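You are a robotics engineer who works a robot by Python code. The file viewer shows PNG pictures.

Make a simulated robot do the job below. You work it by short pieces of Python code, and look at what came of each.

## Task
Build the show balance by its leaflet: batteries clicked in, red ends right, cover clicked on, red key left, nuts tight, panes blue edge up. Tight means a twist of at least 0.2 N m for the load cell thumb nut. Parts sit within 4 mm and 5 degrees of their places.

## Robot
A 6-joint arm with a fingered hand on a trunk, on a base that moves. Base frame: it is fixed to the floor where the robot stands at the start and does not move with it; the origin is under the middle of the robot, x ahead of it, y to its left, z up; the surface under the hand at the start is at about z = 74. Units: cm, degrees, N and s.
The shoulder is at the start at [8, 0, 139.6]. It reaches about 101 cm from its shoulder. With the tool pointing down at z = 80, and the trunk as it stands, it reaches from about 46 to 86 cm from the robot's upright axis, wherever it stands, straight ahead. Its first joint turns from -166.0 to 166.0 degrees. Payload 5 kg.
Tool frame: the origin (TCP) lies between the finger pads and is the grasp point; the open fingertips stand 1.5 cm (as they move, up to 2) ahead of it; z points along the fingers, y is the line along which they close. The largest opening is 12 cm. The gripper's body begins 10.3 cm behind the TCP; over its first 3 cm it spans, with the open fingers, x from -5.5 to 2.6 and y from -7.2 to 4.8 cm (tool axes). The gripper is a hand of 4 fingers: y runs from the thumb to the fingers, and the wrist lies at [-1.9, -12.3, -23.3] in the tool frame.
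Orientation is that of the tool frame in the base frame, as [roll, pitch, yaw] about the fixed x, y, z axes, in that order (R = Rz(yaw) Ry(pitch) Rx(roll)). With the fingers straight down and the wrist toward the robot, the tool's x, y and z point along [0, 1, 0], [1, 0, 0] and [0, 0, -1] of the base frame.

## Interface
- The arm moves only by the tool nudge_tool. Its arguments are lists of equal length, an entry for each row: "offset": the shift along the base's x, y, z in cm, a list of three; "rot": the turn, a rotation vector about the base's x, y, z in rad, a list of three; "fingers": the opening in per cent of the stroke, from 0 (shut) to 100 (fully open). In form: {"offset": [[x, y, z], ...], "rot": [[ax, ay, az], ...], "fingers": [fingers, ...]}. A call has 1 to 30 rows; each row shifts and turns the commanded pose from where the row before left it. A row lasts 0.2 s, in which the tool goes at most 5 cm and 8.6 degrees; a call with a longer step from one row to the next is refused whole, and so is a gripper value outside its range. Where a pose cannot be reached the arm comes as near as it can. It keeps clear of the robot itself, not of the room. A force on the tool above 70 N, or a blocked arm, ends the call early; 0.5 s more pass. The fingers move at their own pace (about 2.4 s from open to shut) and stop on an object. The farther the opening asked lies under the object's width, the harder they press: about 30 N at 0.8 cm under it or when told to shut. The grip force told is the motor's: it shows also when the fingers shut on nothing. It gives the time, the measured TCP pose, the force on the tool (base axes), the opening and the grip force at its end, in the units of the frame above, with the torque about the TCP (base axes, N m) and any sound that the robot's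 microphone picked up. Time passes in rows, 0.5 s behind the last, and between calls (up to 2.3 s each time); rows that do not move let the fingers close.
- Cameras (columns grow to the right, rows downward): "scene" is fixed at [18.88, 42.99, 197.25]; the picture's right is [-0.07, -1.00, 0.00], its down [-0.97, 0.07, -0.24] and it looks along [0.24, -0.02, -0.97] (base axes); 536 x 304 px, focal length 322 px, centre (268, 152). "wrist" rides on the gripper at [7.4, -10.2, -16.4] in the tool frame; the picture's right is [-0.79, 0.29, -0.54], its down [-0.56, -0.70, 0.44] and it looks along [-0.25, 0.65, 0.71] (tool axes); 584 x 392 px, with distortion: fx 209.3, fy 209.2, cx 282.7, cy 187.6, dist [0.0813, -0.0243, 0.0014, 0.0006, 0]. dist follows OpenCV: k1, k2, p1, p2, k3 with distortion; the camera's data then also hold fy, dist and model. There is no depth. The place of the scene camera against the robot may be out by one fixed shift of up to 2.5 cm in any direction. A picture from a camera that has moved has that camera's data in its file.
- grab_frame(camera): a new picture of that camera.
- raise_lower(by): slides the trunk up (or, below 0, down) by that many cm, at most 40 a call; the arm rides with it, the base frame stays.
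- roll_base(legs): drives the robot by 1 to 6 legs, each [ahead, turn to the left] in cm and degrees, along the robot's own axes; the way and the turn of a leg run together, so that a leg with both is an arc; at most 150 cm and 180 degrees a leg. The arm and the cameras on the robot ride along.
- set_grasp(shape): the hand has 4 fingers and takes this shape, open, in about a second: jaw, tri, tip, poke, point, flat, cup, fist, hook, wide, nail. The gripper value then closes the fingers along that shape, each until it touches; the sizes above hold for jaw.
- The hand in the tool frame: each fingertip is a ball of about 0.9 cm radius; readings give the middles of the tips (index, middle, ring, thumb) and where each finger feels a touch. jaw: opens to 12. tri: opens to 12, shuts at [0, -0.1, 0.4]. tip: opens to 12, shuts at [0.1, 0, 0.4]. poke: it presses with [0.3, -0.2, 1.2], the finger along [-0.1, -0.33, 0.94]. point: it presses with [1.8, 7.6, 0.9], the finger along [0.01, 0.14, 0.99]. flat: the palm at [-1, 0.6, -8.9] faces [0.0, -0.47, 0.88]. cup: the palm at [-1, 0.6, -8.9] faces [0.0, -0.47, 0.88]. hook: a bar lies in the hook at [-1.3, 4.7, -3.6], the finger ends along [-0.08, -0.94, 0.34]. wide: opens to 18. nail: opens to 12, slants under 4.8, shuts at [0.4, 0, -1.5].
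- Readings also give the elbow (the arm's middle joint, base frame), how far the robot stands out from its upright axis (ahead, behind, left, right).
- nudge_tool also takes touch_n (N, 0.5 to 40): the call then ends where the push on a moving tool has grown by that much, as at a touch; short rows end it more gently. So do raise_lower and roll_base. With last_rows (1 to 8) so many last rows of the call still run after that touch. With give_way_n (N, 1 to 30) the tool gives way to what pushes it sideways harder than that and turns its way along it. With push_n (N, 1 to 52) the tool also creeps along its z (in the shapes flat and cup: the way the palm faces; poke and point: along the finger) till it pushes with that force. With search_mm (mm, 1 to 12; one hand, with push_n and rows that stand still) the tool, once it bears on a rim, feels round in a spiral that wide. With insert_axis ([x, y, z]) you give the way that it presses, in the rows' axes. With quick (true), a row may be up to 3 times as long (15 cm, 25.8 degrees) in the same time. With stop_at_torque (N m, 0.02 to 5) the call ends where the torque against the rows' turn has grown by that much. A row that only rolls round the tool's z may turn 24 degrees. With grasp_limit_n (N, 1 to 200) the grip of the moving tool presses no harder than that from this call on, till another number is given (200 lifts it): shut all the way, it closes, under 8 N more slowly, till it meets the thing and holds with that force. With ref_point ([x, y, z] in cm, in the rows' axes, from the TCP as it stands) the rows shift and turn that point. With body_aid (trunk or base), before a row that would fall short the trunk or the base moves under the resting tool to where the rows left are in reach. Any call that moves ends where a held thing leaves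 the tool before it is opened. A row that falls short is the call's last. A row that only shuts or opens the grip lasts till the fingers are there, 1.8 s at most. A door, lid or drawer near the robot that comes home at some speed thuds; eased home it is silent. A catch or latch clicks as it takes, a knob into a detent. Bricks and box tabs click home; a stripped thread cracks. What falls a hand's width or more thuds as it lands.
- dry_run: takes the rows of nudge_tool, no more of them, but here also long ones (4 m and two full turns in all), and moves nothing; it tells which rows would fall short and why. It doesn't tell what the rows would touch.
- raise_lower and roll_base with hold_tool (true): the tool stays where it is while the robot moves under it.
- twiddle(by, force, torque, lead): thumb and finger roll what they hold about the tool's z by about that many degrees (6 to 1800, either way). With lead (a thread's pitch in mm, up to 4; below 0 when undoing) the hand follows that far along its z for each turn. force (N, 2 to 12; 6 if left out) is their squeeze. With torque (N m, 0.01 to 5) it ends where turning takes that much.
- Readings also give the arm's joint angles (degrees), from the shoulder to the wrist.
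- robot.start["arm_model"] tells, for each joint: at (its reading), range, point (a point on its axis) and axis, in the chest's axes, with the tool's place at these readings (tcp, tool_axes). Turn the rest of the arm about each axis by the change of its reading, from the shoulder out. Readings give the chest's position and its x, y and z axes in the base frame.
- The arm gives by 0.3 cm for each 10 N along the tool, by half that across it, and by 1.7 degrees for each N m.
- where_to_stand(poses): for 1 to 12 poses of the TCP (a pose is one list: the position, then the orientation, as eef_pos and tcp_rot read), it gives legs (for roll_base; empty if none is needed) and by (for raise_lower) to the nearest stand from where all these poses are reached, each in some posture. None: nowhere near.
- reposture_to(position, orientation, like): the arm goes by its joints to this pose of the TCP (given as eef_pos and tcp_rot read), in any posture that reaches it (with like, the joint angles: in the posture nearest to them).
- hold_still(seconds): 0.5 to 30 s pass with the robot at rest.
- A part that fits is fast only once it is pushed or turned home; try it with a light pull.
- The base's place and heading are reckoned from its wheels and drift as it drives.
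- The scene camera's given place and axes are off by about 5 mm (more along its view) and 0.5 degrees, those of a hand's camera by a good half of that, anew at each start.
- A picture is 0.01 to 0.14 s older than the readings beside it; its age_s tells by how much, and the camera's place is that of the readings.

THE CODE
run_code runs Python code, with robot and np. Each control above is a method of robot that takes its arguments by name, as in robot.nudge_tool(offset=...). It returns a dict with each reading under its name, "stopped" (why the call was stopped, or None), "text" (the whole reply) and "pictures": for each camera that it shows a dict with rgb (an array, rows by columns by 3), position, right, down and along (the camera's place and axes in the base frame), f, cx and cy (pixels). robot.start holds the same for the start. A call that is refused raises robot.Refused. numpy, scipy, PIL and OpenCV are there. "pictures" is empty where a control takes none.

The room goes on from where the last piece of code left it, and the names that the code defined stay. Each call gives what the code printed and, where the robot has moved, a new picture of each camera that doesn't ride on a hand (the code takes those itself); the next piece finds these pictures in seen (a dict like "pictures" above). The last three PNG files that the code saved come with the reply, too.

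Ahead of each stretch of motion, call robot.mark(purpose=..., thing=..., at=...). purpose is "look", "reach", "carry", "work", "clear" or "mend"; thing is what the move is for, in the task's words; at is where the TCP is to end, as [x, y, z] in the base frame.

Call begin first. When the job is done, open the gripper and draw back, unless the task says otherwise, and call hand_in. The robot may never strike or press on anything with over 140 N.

Request:
begin()

```text
The code runs in /workdir/runs/start0.
time_s: 0.0
eef_pos: [43.39, 40.49, 98.27]
tcp_rot: [-180.0, -0.1, 90.0]
force: [1.0, -0.2, -0.4]
moment: [-0.01, 0.01, -0.01]
grip_width: 11.92
grasp_force: 0.1
shape: jaw
fingertips: [[0.87, 6.75, 0.35], [-1.41, 6.84, 0.5], [-3.61, 6.92, -0.08], [-0.04, -6.95, 0.19]]
joint angles: [-59.1, 18.6, 0.0, 112.2, -32.6, -106.7, 42.7]
elbow: [16.65, 14.33, 102.28]
trunk travel left (down, up): [-67.5, 16.5]
robot x, y, heading: [0.11, 0.06, 0.2]
stands out: [52.6, 29.6, 49.6, 33.8]
chest position: [-0.13, -0.09, 139.6]
chest axes: [[1.0, 0.0, -0.0001], [0.0, 1.0, -0.0001], [0.0001, 0.0001, 1.0]]
at 0 s; pictures: scene
```

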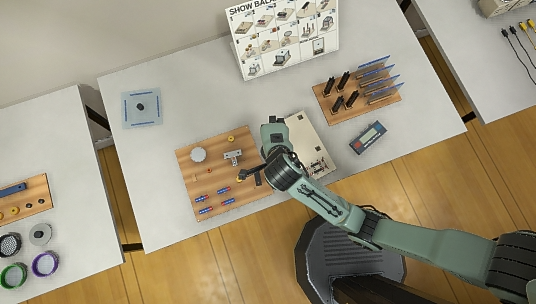

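```python
from PIL import Image
import cv2, json
print(robot.start.keys())
print(robot.start['arm_model'])
def save(p,name,s=2):
    im=Image.fromarray(p['rgb']); im=im.resize((im.width*s,im.height*s),Image.LANCZOS); im.save(name)
r=robot.grab_frame(camera='scene'); print(r.keys()); 
sc=r['pictures']['scene']; print({k:v for k,v in sc.items() if k!='rgb'})
save(sc,'scene.png',3)
r=robot.grab_frame(camera='wrist'); w=r['pictures']['wrist']; print({k:v for k,v in w.items() if k!='rgb'})
save(w,'wrist.png',3)
```

```text
dict_keys(['stopped', 'text', 'time_s', 'eef_pos', 'tcp_rot', 'force', 'moment', 'grip_width', 'grasp_force', 'shape', 'fingertips', 'joint angles', 'elbow', 'trunk travel left (down, up)', 'robot x, y, heading', 'stands out', 'chest position', 'chest axes', 'pictures', 'arm_model'])
{'at': [-59.07, 18.64, 0.0, 112.18, -32.62, -106.74, 42.67], 'range': [[-164.0, 164.0], [-66.0, 124.0], [0.0, 0.0], [2.0, 147.0], [-164.0, 164.0], [-115.0, 115.0], [-172.0, 172.0]], 'point': [[7.99, -0.02, 10.51], [7.99, -0.02, 0.01], [10.0, 3.33, -11.56], [16.57, 14.3, -37.33], [22.1, 23.53, -33.15], [31.09, 38.53, -18.03], [35.3, 38.53, -23.63]], 'axis': [[0.0001, 0.0001, -1.0], [0.8578, -0.5139, 0.0], [0.0, 0.0, 0.0], [0.8578, -0.5139, 0.0], [0.3889, 0.6491, 0.6538], [0.5414, -0.7352, 0.4079], [0.6018, 0.0001, -0.7986]], 'slides': [False, False, False, False, False, False, False], 'tcp': [43.38, 40.48, -41.33], 'tool_axes': [[-0.0001, 1.0, 0.0001], [1.0, 0.0001, 0.0], [0.0, 0.0001, -1.0]]}
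dict_keys(['stopped', 'text', 'taken', 'pictures'])
{'position': array([ 18.88,  42.99, 197.25]), 'right': array([-0.0687, -0.9976,  0.    ]), 'down': array([-0.9681,  0.0667, -0.2414]), 'along': array([ 0.2409, -0.0166, -0.9704]), 'f': 322.2, 'cx': 268.0, 'cy': 152.0, 'age_s': 0.111}
{'position': array([ 33.19,  47.78, 114.57]), 'right': array([ 0.2888, -0.789 ,  0.5423]), 'down': array([-0.6997, -0.5606, -0.4429]), 'along': array([ 0.6535, -0.2516, -0.7139]), 'f': 209.3, 'cx': 282.7, 'cy': 187.6, 'fy': 209.2, 'dist': array([ 0.0813, -0.0243,  0.0014,  0.0006,  0.    ]), 'model': 'radial', 'age_s': 0.104}
at 0 s; pictures: scene.png, wrist.png
```

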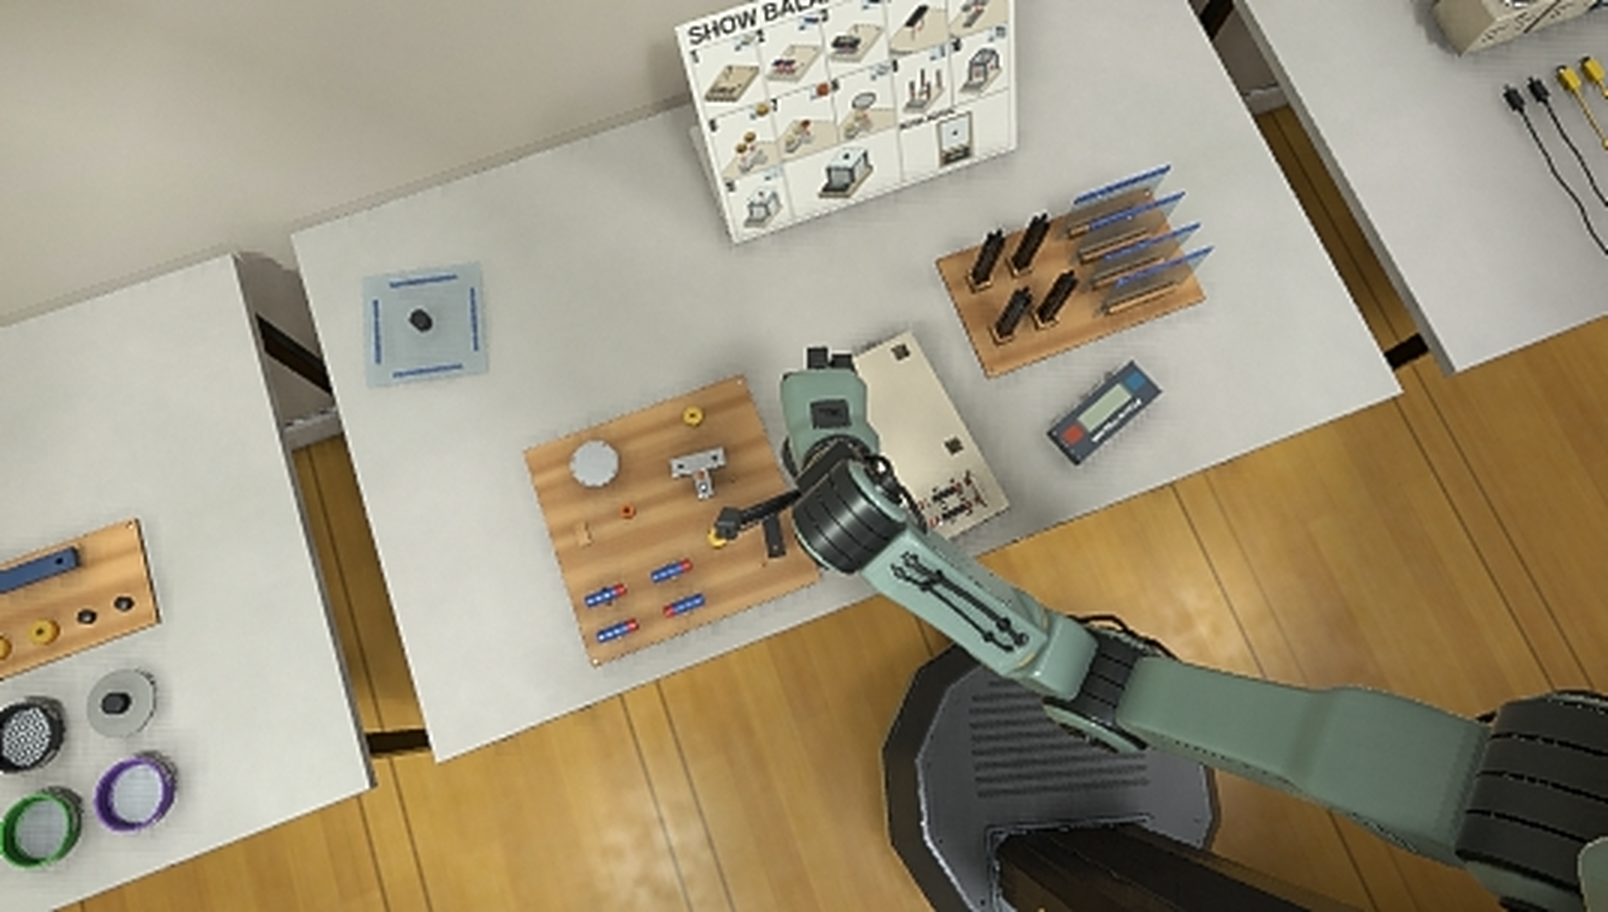

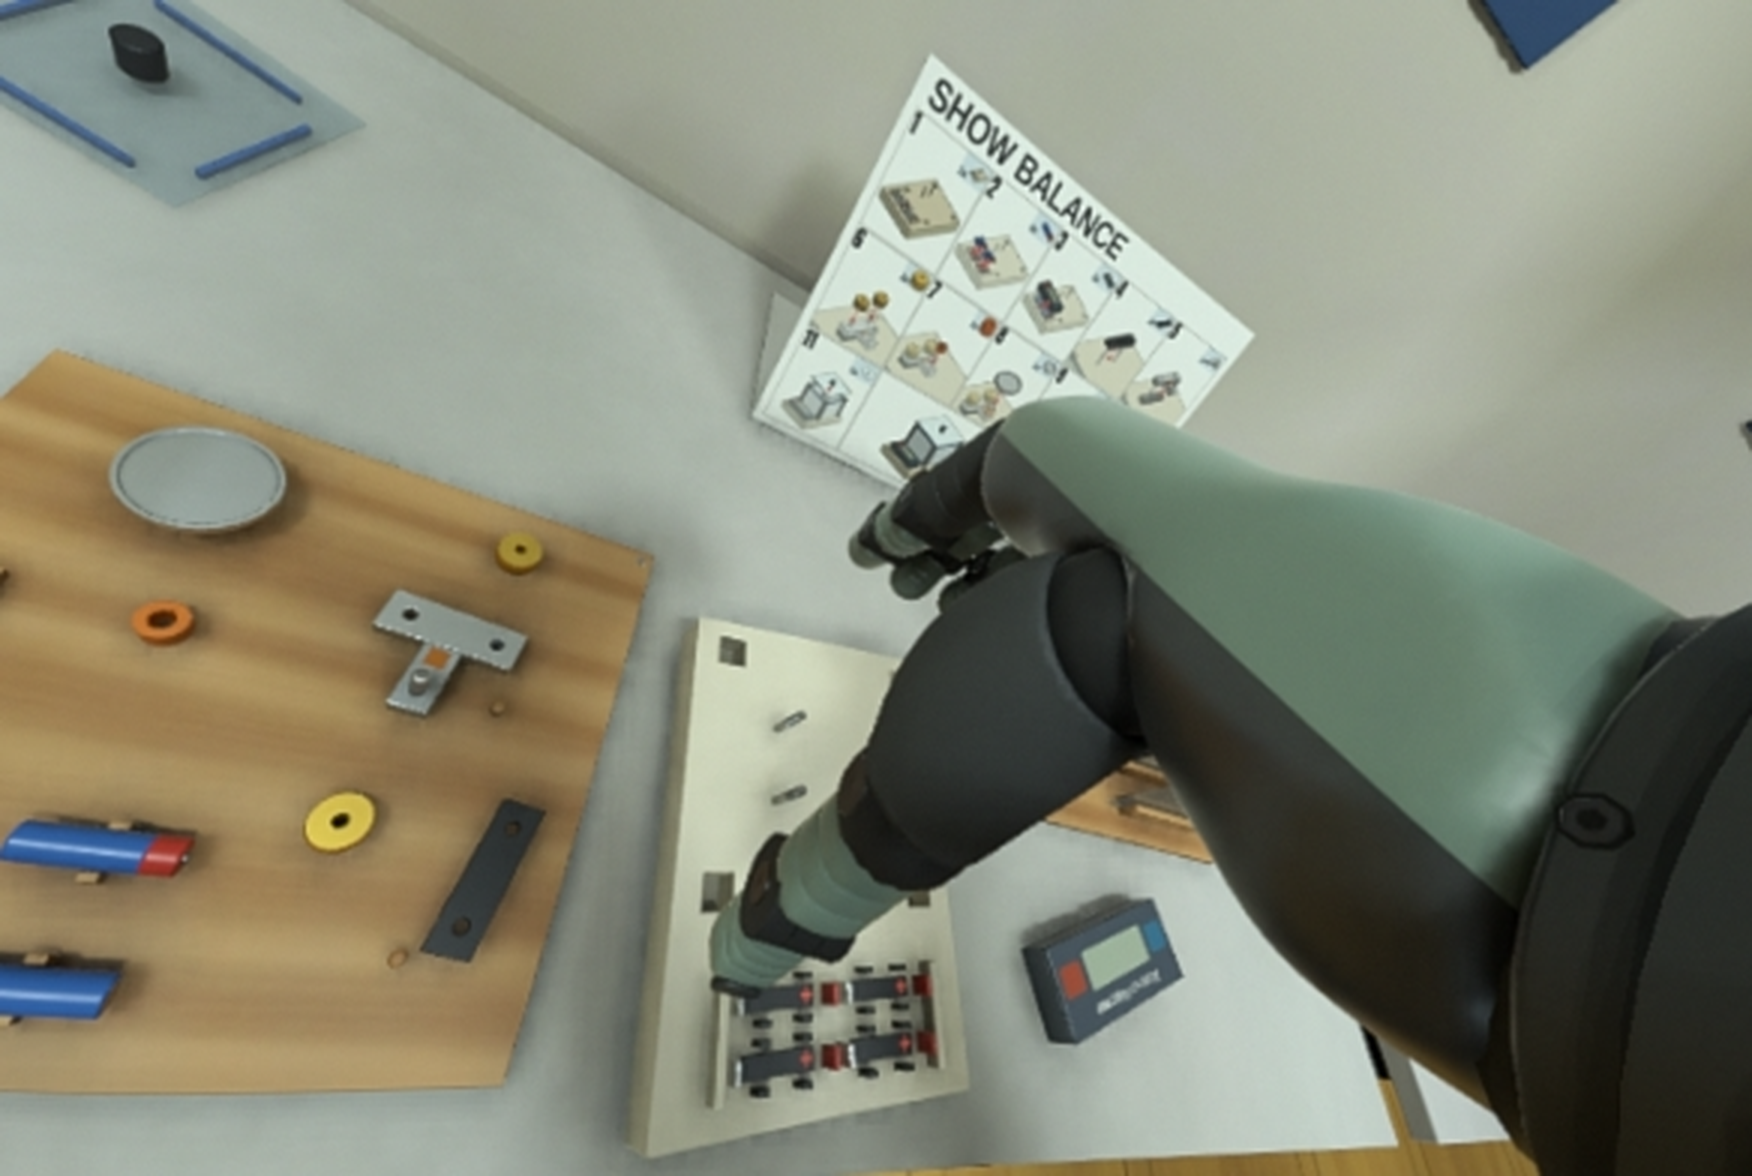

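```python
from scipy.spatial.transform import Rotation as Rot
np.set_printoptions(precision=2,suppress=True)
def proj(p,P):
    P=np.asarray(P,float); d=P-np.array(p['position'])
    x=d@np.array(p['right']); y=d@np.array(p['down']); z=d@np.array(p['along'])
    x=x/z;y=y/z
    if 'dist' in p and p['dist'] is not None:
        k1,k2,p1,p2,k3=p['dist']; r2=x*x+y*y; f=1+k1*r2+k2*r2**2+k3*r2**3
        x,y=x*f+2*p1*x*y+p2*(r2+2*x*x), y*f+p1*(r2+2*y*y)+2*p2*x*y
    u=p['f']*x+p['cx']; v=p.get('fy',p['f'])*y+p['cy']
    return np.stack([u,v],-1)
def ray(p,u,v):
    if 'dist' in p and p['dist'] is not None:
        K=np.array([[p['f'],0,p['cx']],[0,p.get('fy',p['f']),p['cy']],[0,0,1]])
        x,y=cv2.undistortPointsIter(np.array([[[u,v]]],float),K,np.array(p['dist']),None,None,(3,100,1e-9))[0,0]
    else: x=(u-p['cx'])/p['f']; y=(v-p['cy'])/p['f']
    d=x*np.array(p['right'])+y*np.array(p['down'])+np.array(p['along']); return d/np.linalg.norm(d)
def onz(p,u,v,z):
    d=ray(p,u,v); o=np.array(p['position']); return o+d*(z-o[2])/d[2]
def tri(obs):
    A=np.zeros((3,3));b=np.zeros(3)
    for p,u,v in obs:
        d=ray(p,u,v);M=np.eye(3)-np.outer(d,d);A+=M;b+=M@np.array(p['position'])
    X=np.linalg.solve(A,b)
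    return X,[proj(p,X)-[u,v] for p,u,v in obs]
def crop(p,u0,v0,u1,v1,s,name,grid=0):
    im=p['rgb'][v0:v1,u0:u1]; im=cv2.resize(im,None,fx=s,fy=s,interpolation=cv2.INTER_CUBIC)
    im=np.ascontiguousarray(im)
    if grid:
        for u in range((u0//grid+1)*grid,u1,grid):
            x=int((u-u0+.5)*s); cv2.line(im,(x,0),(x,8),(255,0,0),1); cv2.putText(im,str(u),(x-12,20),0,.4,(255,0,0),1)
        for v in range((v0//grid+1)*grid,v1,grid):
            y=int((v-v0+.5)*s); cv2.line(im,(0,y),(8,y),(255,0,0),1); cv2.putText(im,str(v),(10,y+4),0,.4,(255,0,0),1)
    Image.fromarray(im).save(name)
# average frames to cut noise
def avg(cam,n=6):
    ps=[robot.grab_frame(camera=cam)['pictures'][cam] for i in range(n)]
    p=dict(ps[-1]); p['rgb']=np.mean([q['rgb'].astype(float) for q in ps],0).round().astype(np.uint8); return p
sc0=avg('scene',8); w0=avg('wrist',8)
crop(sc0,215,0,350,90,11,'a.png',10)
crop(w0,245,10,425,170,8,'b.png',10)
crop(sc0,160,40,420,230,6,'c.png',10)
```

```text
at 0 s; pictures: a.png, b.png, c.png
```

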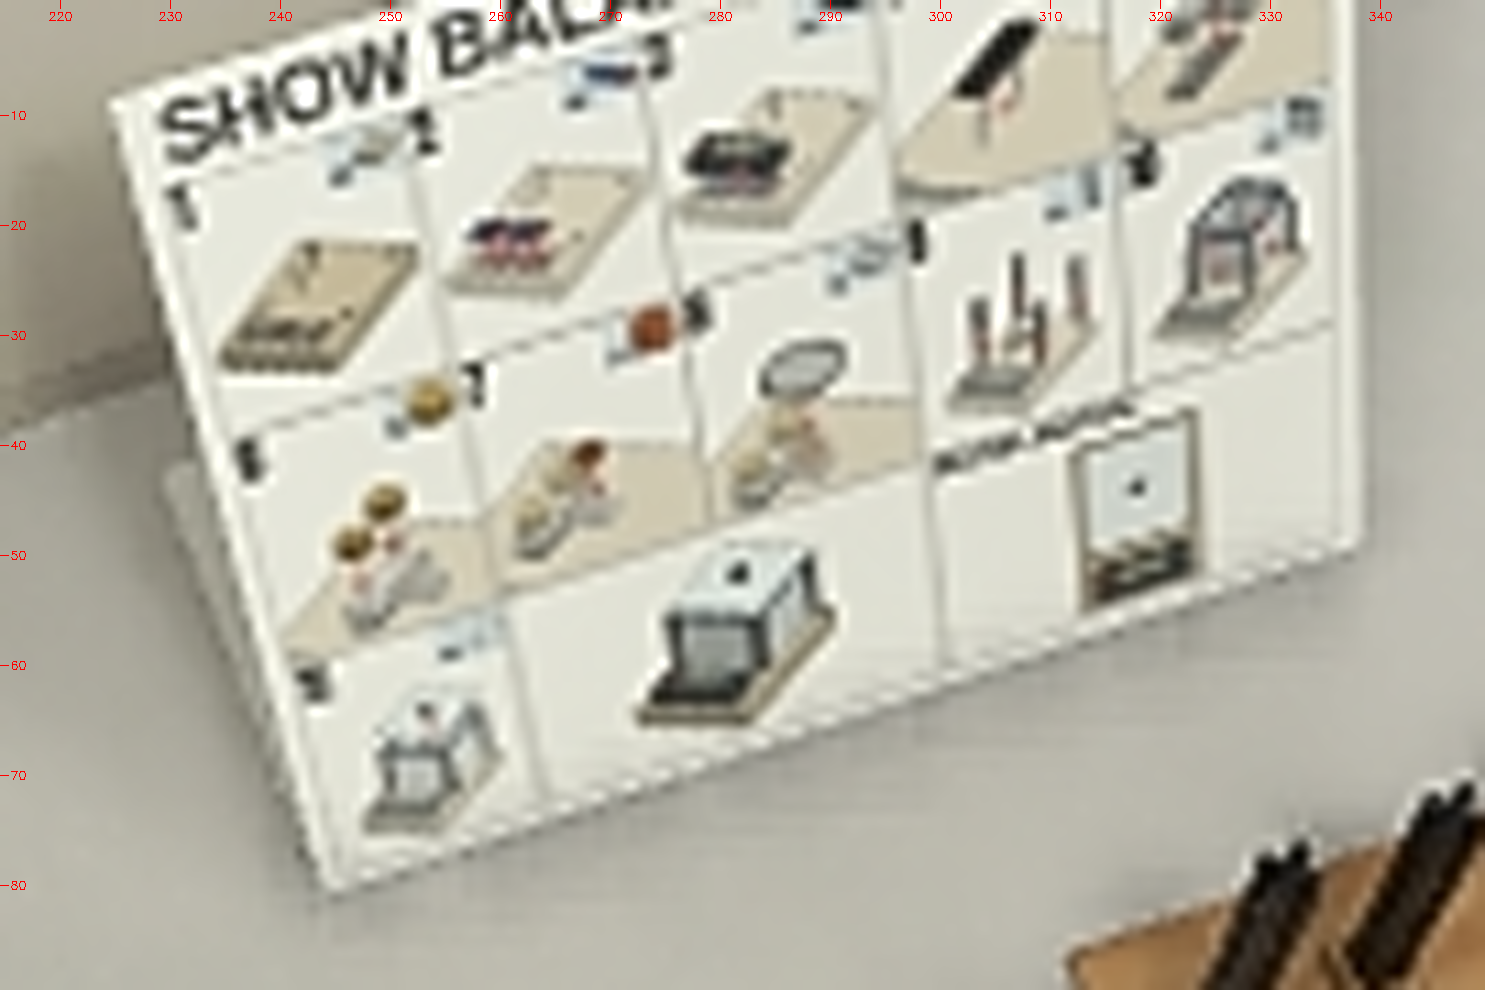

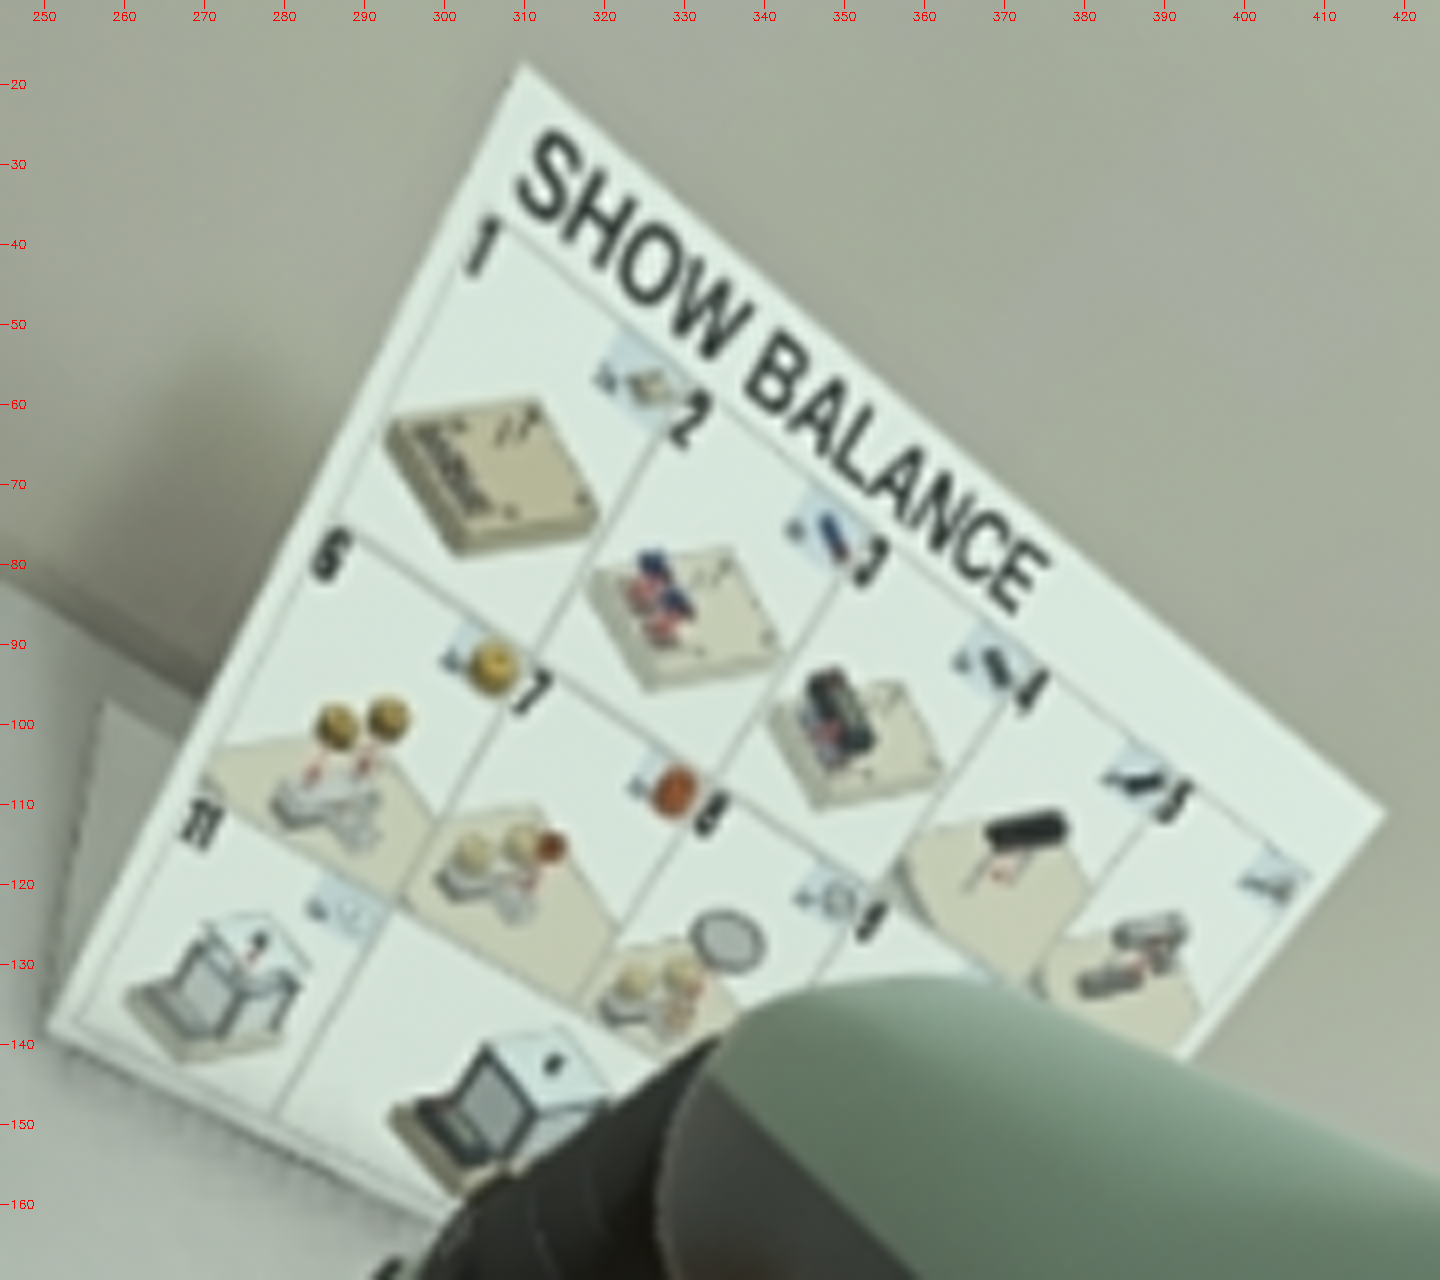

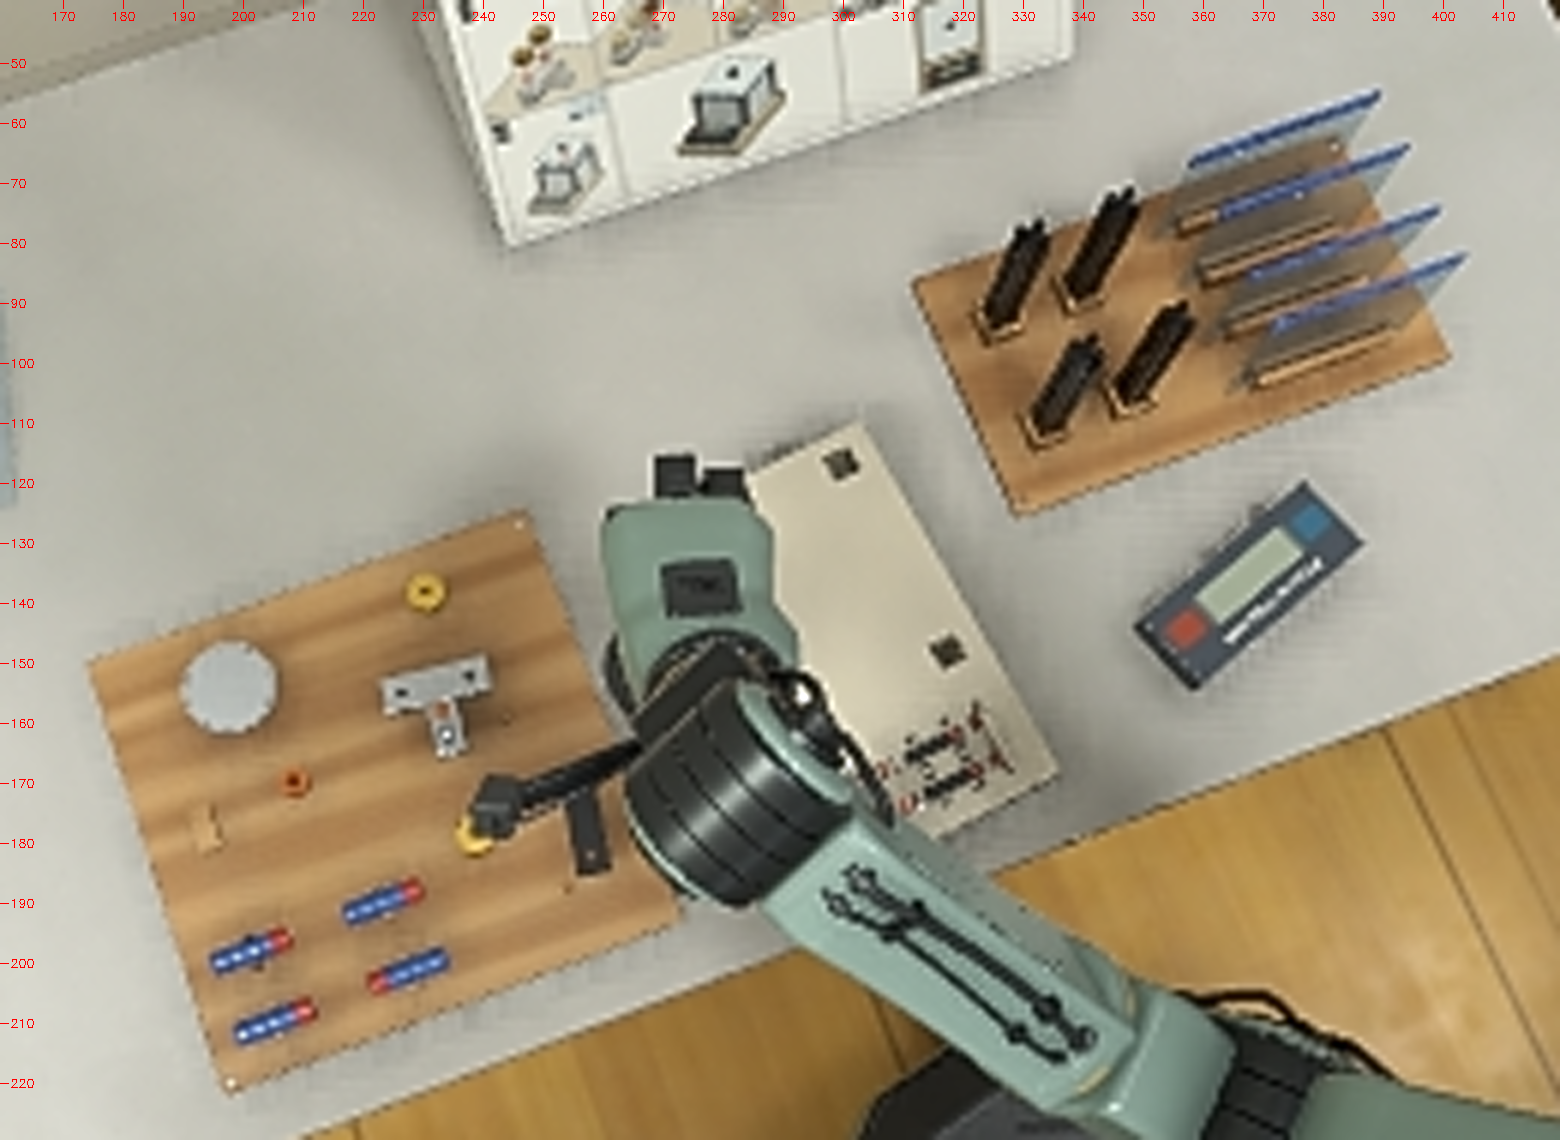

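```python
def ortho(p,c,z,w,h,ppc=40,ang=0,name=None,grid=1,ret=False):
    # top-down view centred at c (x,y); picture up = direction ang (deg, base), right = to its right
    a=np.radians(ang); F=np.array([np.cos(a),np.sin(a)]); Rr=np.array([np.sin(a),-np.cos(a)])
    W=int(w*ppc);H=int(h*ppc)
    uu,vv=np.meshgrid((np.arange(W)-W/2)/ppc,(H/2-np.arange(H))/ppc)
    P=np.zeros((H,W,3));P[...,:2]=np.array(c[:2])+uu[...,None]*Rr+vv[...,None]*F;P[...,2]=z
    q=proj(p,P).astype(np.float32)
    im=cv2.remap(p['rgb'],q[...,0],q[...,1],cv2.INTER_CUBIC)
    if grid:
        for k in range(-int(w/2/grid),int(w/2/grid)+1):
            x=int(W/2+k*grid*ppc); cv2.line(im,(x,0),(x,7),(255,0,0),1); cv2.line(im,(x,H-7),(x,H),(255,0,0),1);cv2.putText(im,'%g'%(k*grid),(x-8,19),0,.4,(255,0,0),1)
        for k in range(-int(h/2/grid),int(h/2/grid)+1):
            y=int(H/2-k*grid*ppc); cv2.line(im,(0,y),(7,y),(255,0,0),1); cv2.line(im,(W-7,y),(W,y),(255,0,0),1);cv2.putText(im,'%g'%(k*grid),(9,y+4),0,.4,(255,0,0),1)
    if name: Image.fromarray(im).save(name)
    return im
for nm,(u,v) in dict(t1=(97.5,79),t2=(146,253),t3=(467,131),b1=(174,150),b2=(247,124.5),b3=(198,222),b4=(273,191.5),c1=(303,109.5),c2=(336,167.5)).items(): print(nm,onz(sc0,u,v,74))
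ortho(sc0,(45,45),74.5,110,70,14,20,'a.png',5)
ortho(w0,(45,45),74.5,110,70,14,20,'b.png',5)
crop(w0,190,190,400,392,7,'c.png',10)
```

```text
t1 [ 85.72 109.78  74.  ]
t2 [14.57 88.   74.  ]
t3 [ 52.65 -39.26  74.  ]
b1 [52.84 77.85 74.  ]
b2 [61.44 48.53 74.  ]
b3 [24.36 68.85 74.  ]
b4 [33.81 40.04 74.  ]
c1 [66.3  25.42 74.  ]
c2 [41.45 14.88 74.  ]
at 0 s; pictures: a.png, b.png, c.png
```

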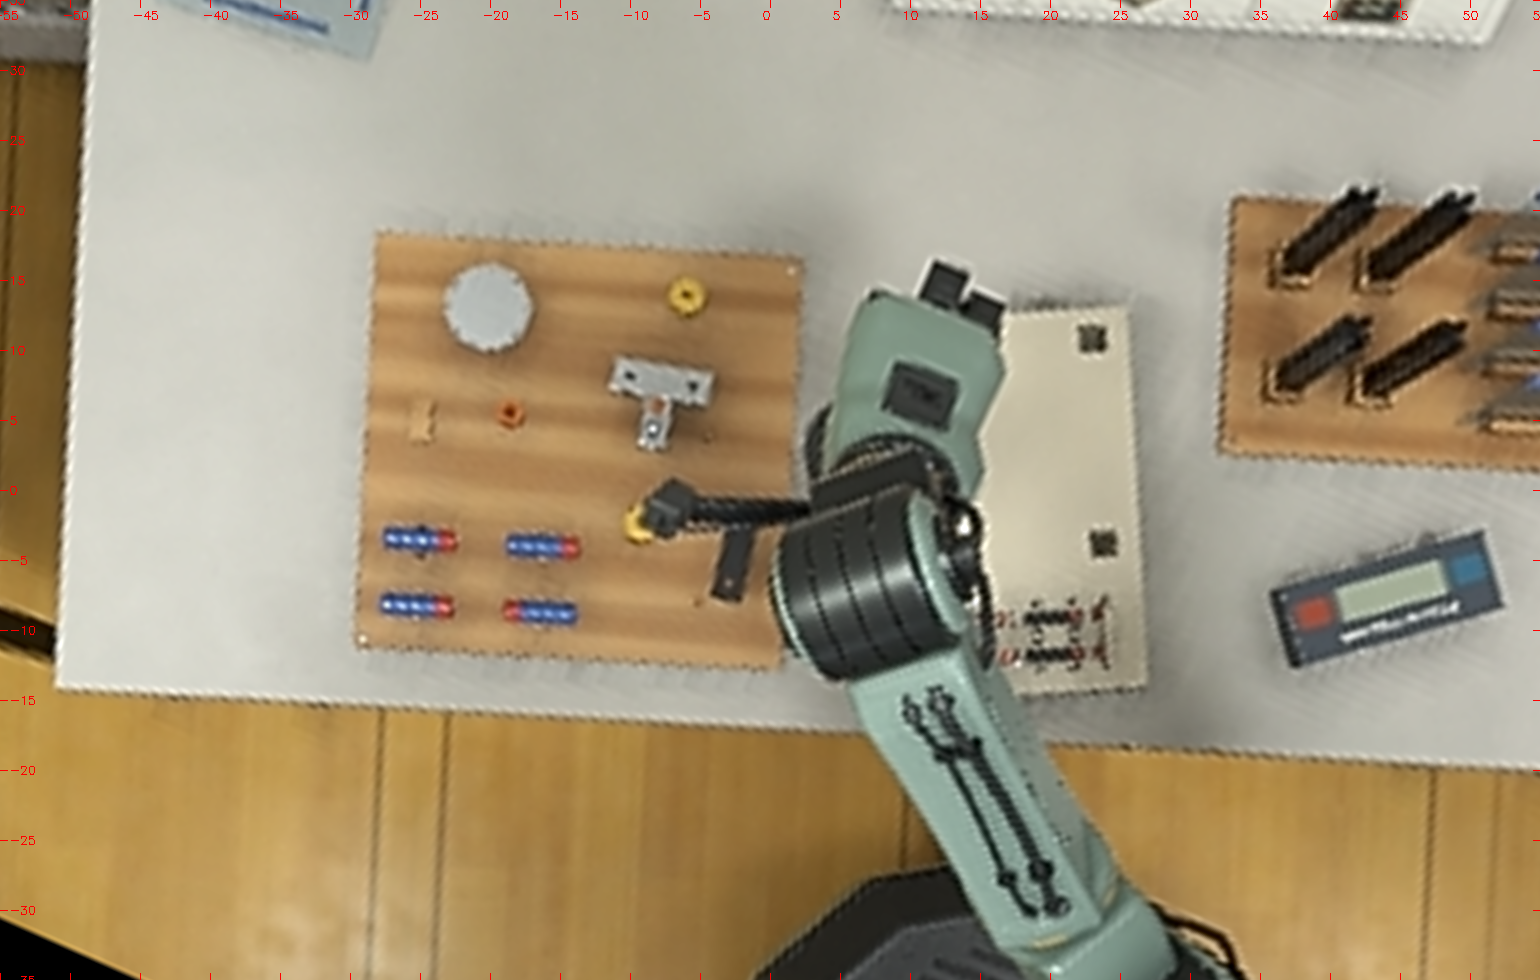

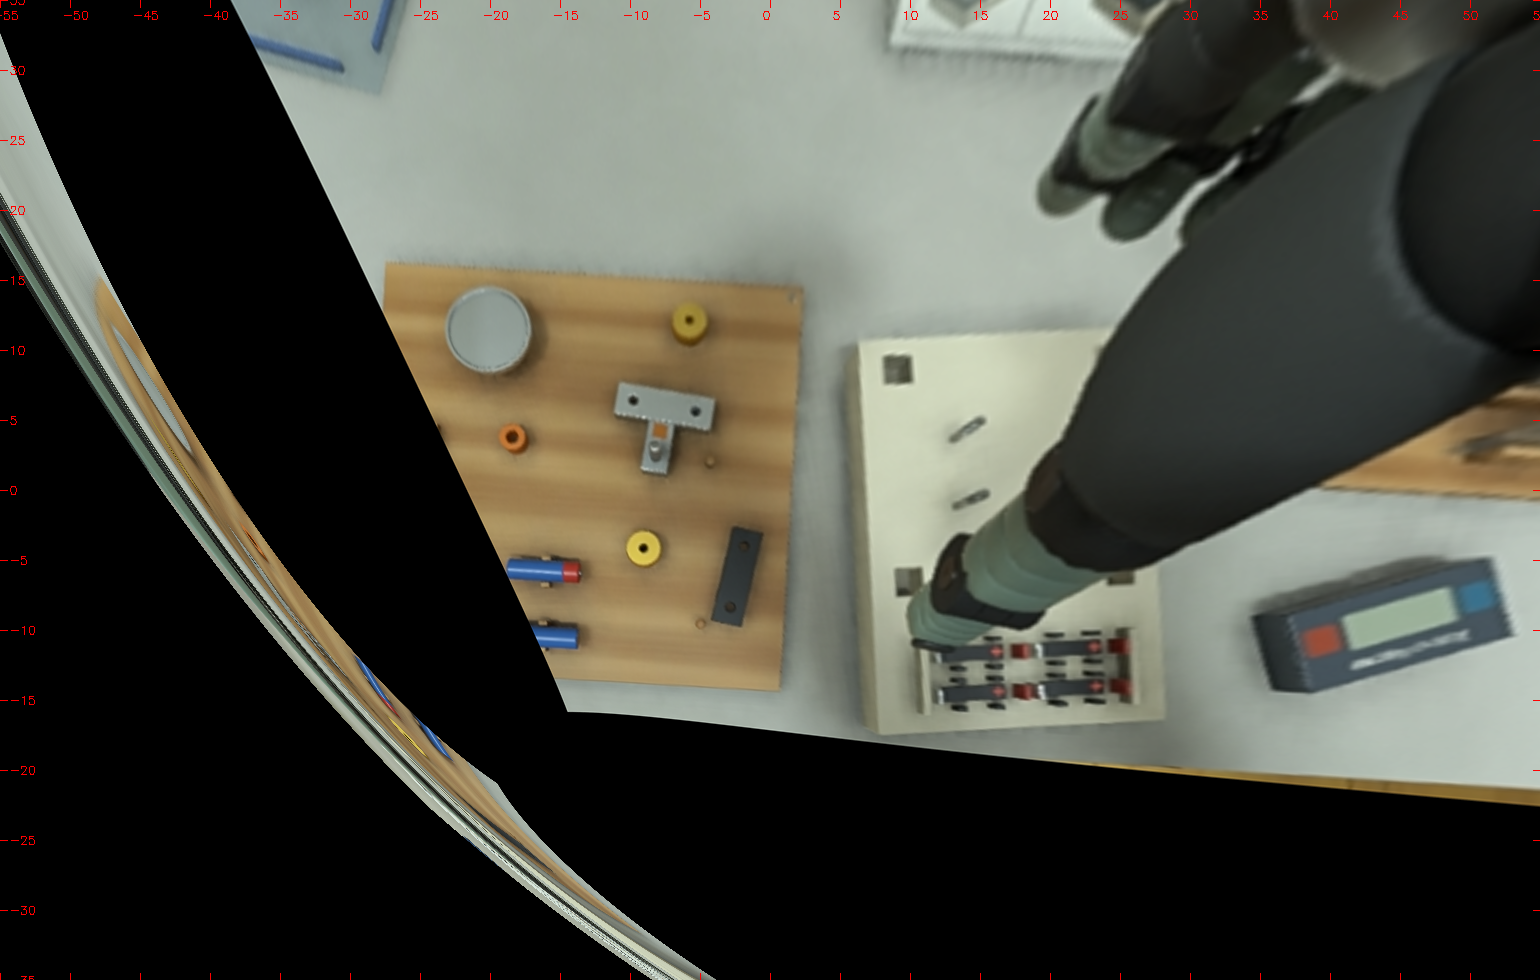

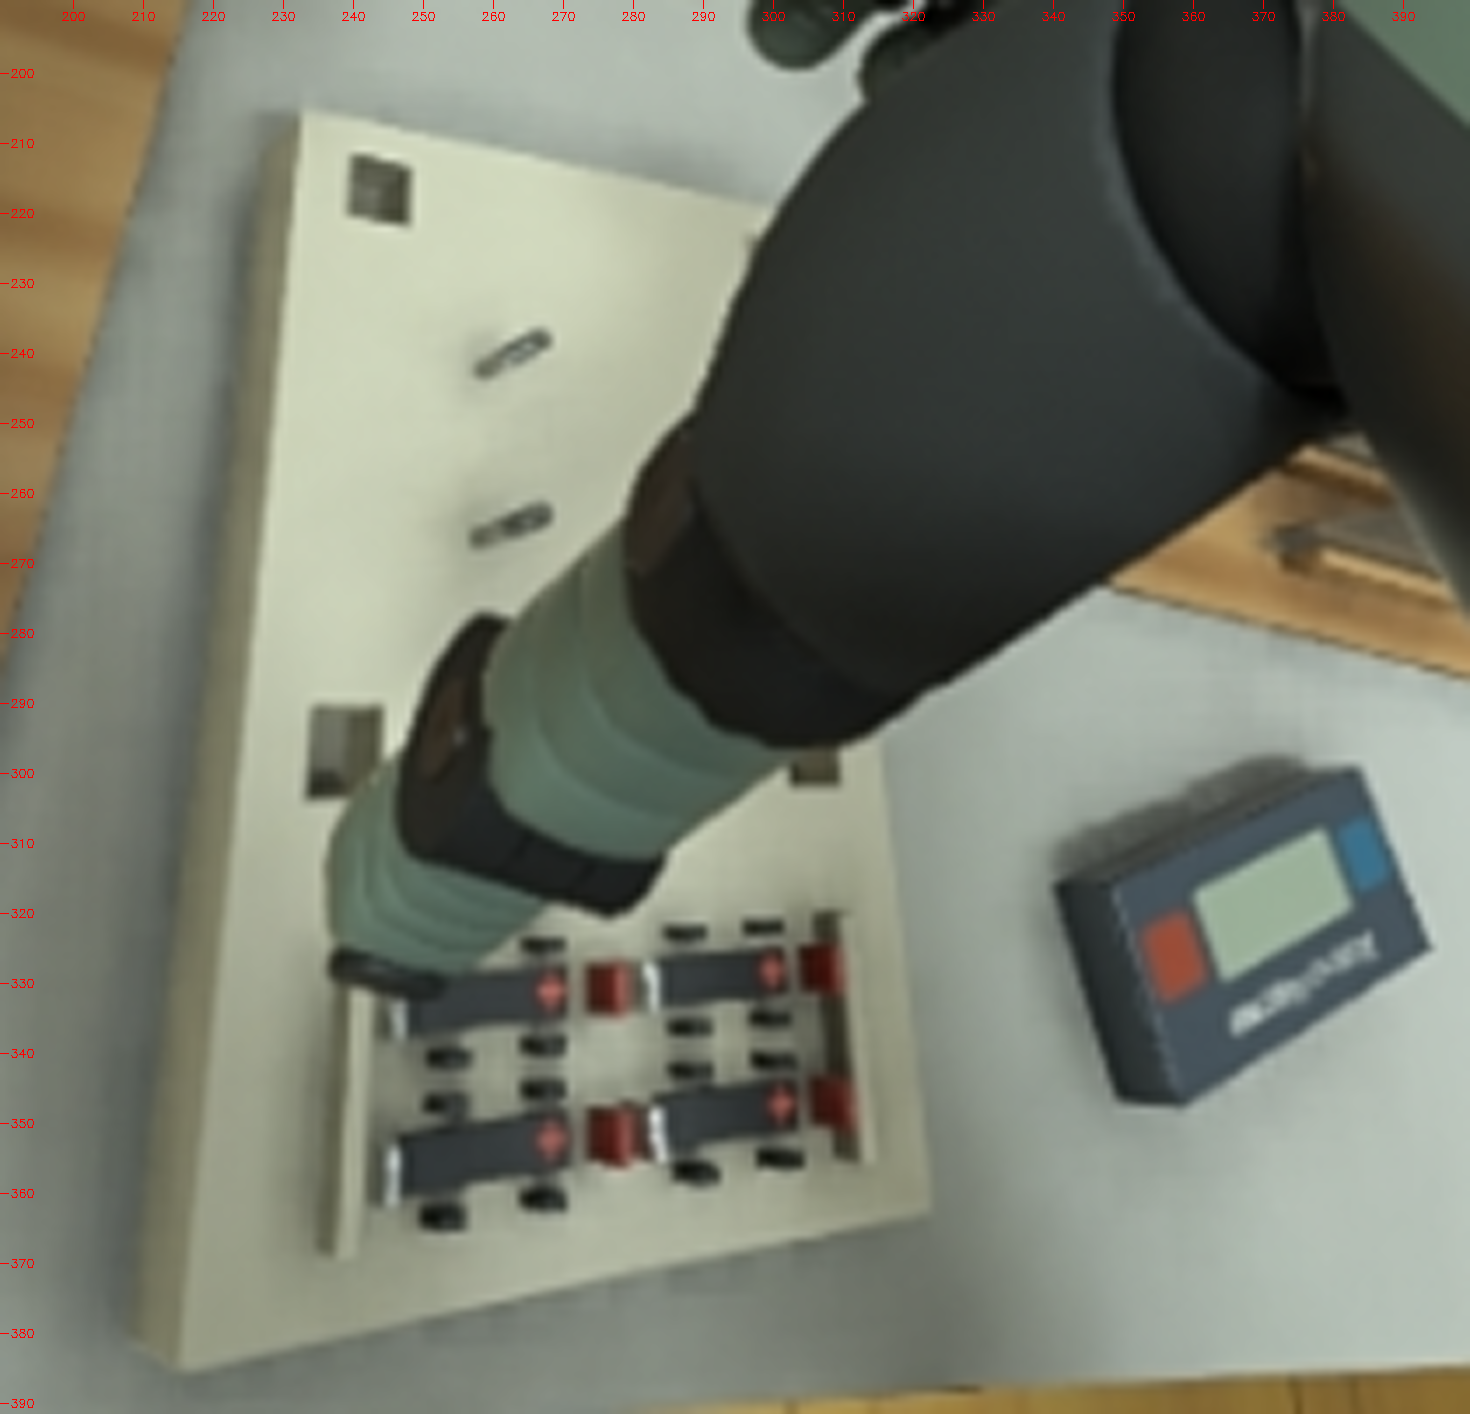

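```python
AM=robot.start['arm_model']
q0=np.array(AM['at']); JP=np.array(AM['point']); JA=np.array(AM['axis']); JR=np.array(AM['range'])
idx=[0,1,3,4,5,6]
T0R=np.array(AM['tool_axes']).T; T0p=np.array(AM['tcp'])
def fk(q,pts=False):
    R=np.eye(3);t=np.zeros(3);P=[];Ax=[]
    for i in idx:
        P.append(R@JP[i]+t);Ax.append(R@JA[i])
        Ri=Rot.from_rotvec(JA[i]/np.linalg.norm(JA[i])*np.radians(q[i]-q0[i])).as_matrix()
        t=R@(JP[i]-Ri@JP[i])+t;R=R@Ri
    if pts: return R@T0p+t,R@T0R,np.array(P),np.array(Ax)
    return R@T0p+t,R@T0R
def ik(p,R,q,chest,it=60):
    q=np.array(q,float);p=np.array(p)-np.array(chest)
    for k in range(it):
        pp,RR,P,Ax=fk(q,True)
        e=np.r_[p-pp,30*Rot.from_matrix(R@RR.T).as_rotvec()]
        if np.linalg.norm(e)<0.01: break
        J=np.vstack([np.cross(Ax,pp-P).T,30*Ax.T])
        dq=J.T@np.linalg.solve(J@J.T+0.5*np.eye(6),e)
        dq*=min(1,0.3/np.abs(dq).max())
        q[idx]+=np.degrees(dq)
    return q,np.linalg.norm(e)
def Rdown(h):
    # fingers down, tool y along heading h (deg)
    a=np.radians(h); y=np.array([np.cos(a),np.sin(a),0]); z=np.array([0,0,-1.]); return np.c_[np.cross(y,z),y,z]
def inlim(q): return all(JR[i,0]<=q[i]<=JR[i,1] for i in idx)
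def yawrange(p,chest,h0=22):
    out=[]
    for sg in (1,-1):
        q,e=ik(p,Rdown(h0),q0,chest)
        if e>.1 or not inlim(q): return None
        h=h0
        while abs(h-h0)<260:
            q2,e=ik(p,Rdown(h+sg*4),q,chest)
            if e>.1 or not inlim(q2): break
            q=q2;h+=sg*4
        out.append((h,q.round().astype(int).tolist()))
    return out
for nm,p in dict(bat=(26,58,77),hold=(39,24,79),stud=(52,34,80),post=(67,5,88),pane=(70,-12,88)).items():
    for cz in (156,148,139.6,130,120,110):
        print(nm,cz,yawrange(p,(0,0,cz)))
```

```text
bat 156 None
bat 148 [(134, [-61, 41, 0, 20, 43, -58, -95]), (-6, [-84, 40, 0, 22, -40, -68, 108])]
bat 139.6 [(162, [-62, 49, 0, 21, 37, -80, -110]), (-34, [-84, 48, 0, 22, -32, -90, 124])]
bat 130 [(190, [-64, 58, 0, 19, 30, -99, -127]), (-62, [-81, 57, 0, 20, -22, -107, 142])]
bat 120 [(170, [-62, 45, 0, 62, 39, -114, -94]), (-14, [-85, 36, 0, 79, -41, -115, 81])]
bat 110 [(142, [-61, 42, 0, 86, 41, -115, -59]), (14, [-83, 35, 0, 99, -38, -114, 47])]
hold 156 [(206, [-37, 32, 0, 26, 7, -95, -171]), (-126, [-44, 29, 0, 33, -6, -98, 171])]
hold 148 [(190, [-33, 21, 0, 60, 15, -115, -154]), (-94, [-51, 14, 0, 70, -22, -114, 141])]
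hold 139.6 [(142, [-23, 11, 0, 89, 36, -115, -108]), (-58, [-56, 4, 0, 98, -37, -113, 102])]
hold 130 [(114, [-20, 6, 0, 111, 41, -114, -76]), (-38, [-56, 1, 0, 118, -41, -115, 75])]
hold 120 [(86, [-20, 6, 0, 131, 37, -115, -43]), (-10, [-53, 2, 0, 137, -36, -114, 40])]
hold 110 None
stud 156 [(102, [-25, 37, 0, 17, 46, -55, -104]), (-42, [-51, 34, 0, 25, -41, -67, 112])]
stud 148 [(134, [-26, 44, 0, 20, 36, -80, -119]), (-78, [-49, 48, 0, 12, -29, -85, 136])]
stud 139.6 [(170, [-31, 56, 0, 12, 23, -97, -142]), (-110, [-45, 52, 0, 21, -15, -106, 155])]
stud 130 [(142, [-27, 37, 0, 65, 37, -115, -103]), (-54, [-51, 27, 0, 82, -40, -114, 89])]
stud 120 [(110, [-25, 32, 0, 92, 41, -114, -65]), (-30, [-50, 26, 0, 103, -41, -115, 58])]
stud 110 [(74, [-27, 32, 0, 113, 29, -115, -28]), (10, [-43, 29, 0, 120, -21, -115, 18])]
post 156 [(82, [7, 41, 0, 26, 39, -71, -104]), (-94, [-17, 48, 0, 12, -35, -77, 124])]
post 148 [(110, [5, 51, 0, 20, 33, -89, -121]), (-118, [-15, 51, 0, 21, -26, -98, 135])]
post 139.6 [(138, [1, 60, 0, 18, 24, -106, -139]), (-102, [-16, 38, 0, 61, -35, -114, 108])]
post 130 [(94, [7, 41, 0, 72, 41, -114, -84]), (-74, [-17, 32, 0, 88, -41, -114, 71])]
post 120 [(66, [7, 39, 0, 94, 39, -115, -50]), (-46, [-14, 33, 0, 106, -35, -114, 38])]
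post 110 None
pane 156 [(50, [22, 44, 0, 21, 42, -60, -92]), (-90, [0, 44, 0, 21, -40, -70, 106])]
pane 148 [(74, [22, 51, 0, 22, 37, -80, -105]), (-114, [0, 51, 0, 21, -33, -89, 120])]
pane 139.6 [(94, [20, 57, 0, 24, 33, -97, -115]), (-134, [1, 57, 0, 23, -27, -106, 131])]
pane 130 [(114, [18, 65, 0, 24, 29, -112, -127]), (-98, [0, 40, 0, 74, -41, -114, 82])]
pane 120 [(62, [22, 47, 0, 78, 41, -114, -64]), (-74, [1, 40, 0, 93, -39, -114, 51])]
pane 110 [(26, [20, 48, 0, 98, 29, -115, -27]), (-26, [9, 44, 0, 107, -11, -115, 9])]
at 0 s; pictures: none, as the robot has not moved
```

```python
import time
S={'r':robot.start}; LOG=[]; PICS=[]
def pose():
    r=S['r']; return np.array(r['eef_pos'],float), Rot.from_euler('xyz',r['tcp_rot'],degrees=True).as_matrix()
def show(r,full=False):
    S['r']=r; LOG.append(r)
    if full: print(r['text']); return r
    R=Rot.from_euler('xyz',r['tcp_rot'],degrees=True).as_matrix()
    print('t%.1f'%r['time_s'],'pos',r['eef_pos'],'h %.1f'%np.degrees(np.arctan2(R[1,1],R[0,1])),'z',R[:,2].round(3).tolist(),'F',r['force'],'M',r['moment'],'w',r['grip_width'],'gf',r['grasp_force'],'stop:',r['stopped'])
    known=('time_s','eef_pos','tcp_rot','force:','moment','grip_width','grasp_force','shape','joint angles','elbow','trunk travel','robot x','stands out','chest')
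    for l in r['text'].split('\n'):
        if not l.startswith(known): print('   ',l)
    return r
def snap(n=4):
    p=avg('wrist',n); p['tp'],p['tR']=pose(); p['tips']=S['r']['fingertips']; PICS.append(p); print('pic',len(PICS)-1); return p
w0['tp'],w0['tR']=pose(); w0['tips']=robot.start['fingertips']; PICS.append(w0)
FG={'f':100.}
def plan(wps,f=None,v=3.5,w=7.0,blend=3.0,p0=None,R0=None,fspan=(0,1)):
    # wps: list of (pos,R or None); smooth rows through them
    if p0 is None: p0,R0=pose()
    P=[np.array(p0,float)];Rs=[R0]
    for p,R in wps: P.append(np.array(p,float));Rs.append(Rs[-1] if R is None else R)
    from scipy.spatial.transform import Slerp
    L=[0]
    for i in range(len(P)-1):
        a=np.degrees(np.linalg.norm(Rot.from_matrix(Rs[i+1]@Rs[i].T).as_rotvec()))
        L.append(L[-1]+max(np.linalg.norm(P[i+1]-P[i])/v,a/w,1e-3))
    L=np.array(L);sl=Slerp(L,Rot.from_matrix(Rs));P=np.array(P)
    T=L[-1]; n=int(np.ceil(T+min(2,T)))
    ramp=np.minimum(np.minimum(np.arange(n)+1,n-np.arange(n))/3.,1); s=np.cumsum(ramp)/ramp.sum()*T
    def at(x):
        b=min(blend/v,x,T-x); xs=np.clip(np.linspace(x-b,x+b,9),0,T)
        return np.array([np.interp(xs,L,P[:,k]).mean() for k in range(3)])
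    off=[];rot=[];pp=P[0];RR=Rs[0]
    for x in s:
        x=min(x,T); p=at(x);R=sl(x).as_matrix()
        off.append((p-pp).tolist());rot.append(Rot.from_matrix(R@RR.T).as_rotvec().tolist());pp=p;RR=R
    f1=FG['f'] if f is None else f
    fs=[float(f1 if (i+1)/n>=fspan[0] else FG['f']) for i in range(n)]
    return dict(offset=off,rot=rot,fingers=fs)
def run(rows,**kw):
    n=len(rows['offset']); r=None
    for i in range(0,n,30):
        r=robot.nudge_tool(**{k:v[i:i+30] for k,v in rows.items()},**kw); FG['f']=rows['fingers'][min(i+30,n)-1]; show(r)
        if r['stopped']: break
    return r
def go(wps,f=None,v=3.5,w=7.0,blend=3.0,fspan=(0,1),**kw): return run(plan(wps,f,v,w,blend,fspan=fspan),**kw)
def rows(offs,f=None,rots=None,**kw):
    n=len(offs); f=FG['f'] if f is None else f
    fs=list(map(float,f)) if np.ndim(f) else [float(f)]*n
    return run(dict(offset=[list(map(float,o)) for o in offs],rot=[list(map(float,x)) for x in rots] if rots is not None else [[0,0,0]]*n,fingers=fs),**kw)
def FR(h): a=np.radians(h); return np.array([np.cos(a),np.sin(a),0]),np.array([np.sin(a),-np.cos(a),0])
Z=np.array([0,0,1.])
for (b,t) in [((208.5,381.5),(215.5,385.5)),((227,211),(233,205))]:
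    B=onz(w0,*b,74)
    print(B,[ (z,onz(w0,*t,z)[:2]) for z in (76,76.5,77)])
ortho(w0,(40,25),76.4,26,16,55,22.5,'a.png',1)
ortho(w0,(36,57),75.5,26,30,40,17,'b.png',1)
crop(w0,0,120,230,380,5,'c.png',10)
```

```text
[31.37 32.69 74.  ] [(76, array([31.35, 32.27])), (76.5, array([31.37, 32.47])), (77, array([31.4 , 32.67]))]
[55.54 43.07 74.  ] [(76, array([56.34, 42.89])), (76.5, array([56.04, 42.95])), (77, array([55.74, 43.01]))]
at 0 s; pictures: a.png, b.png, c.png
```

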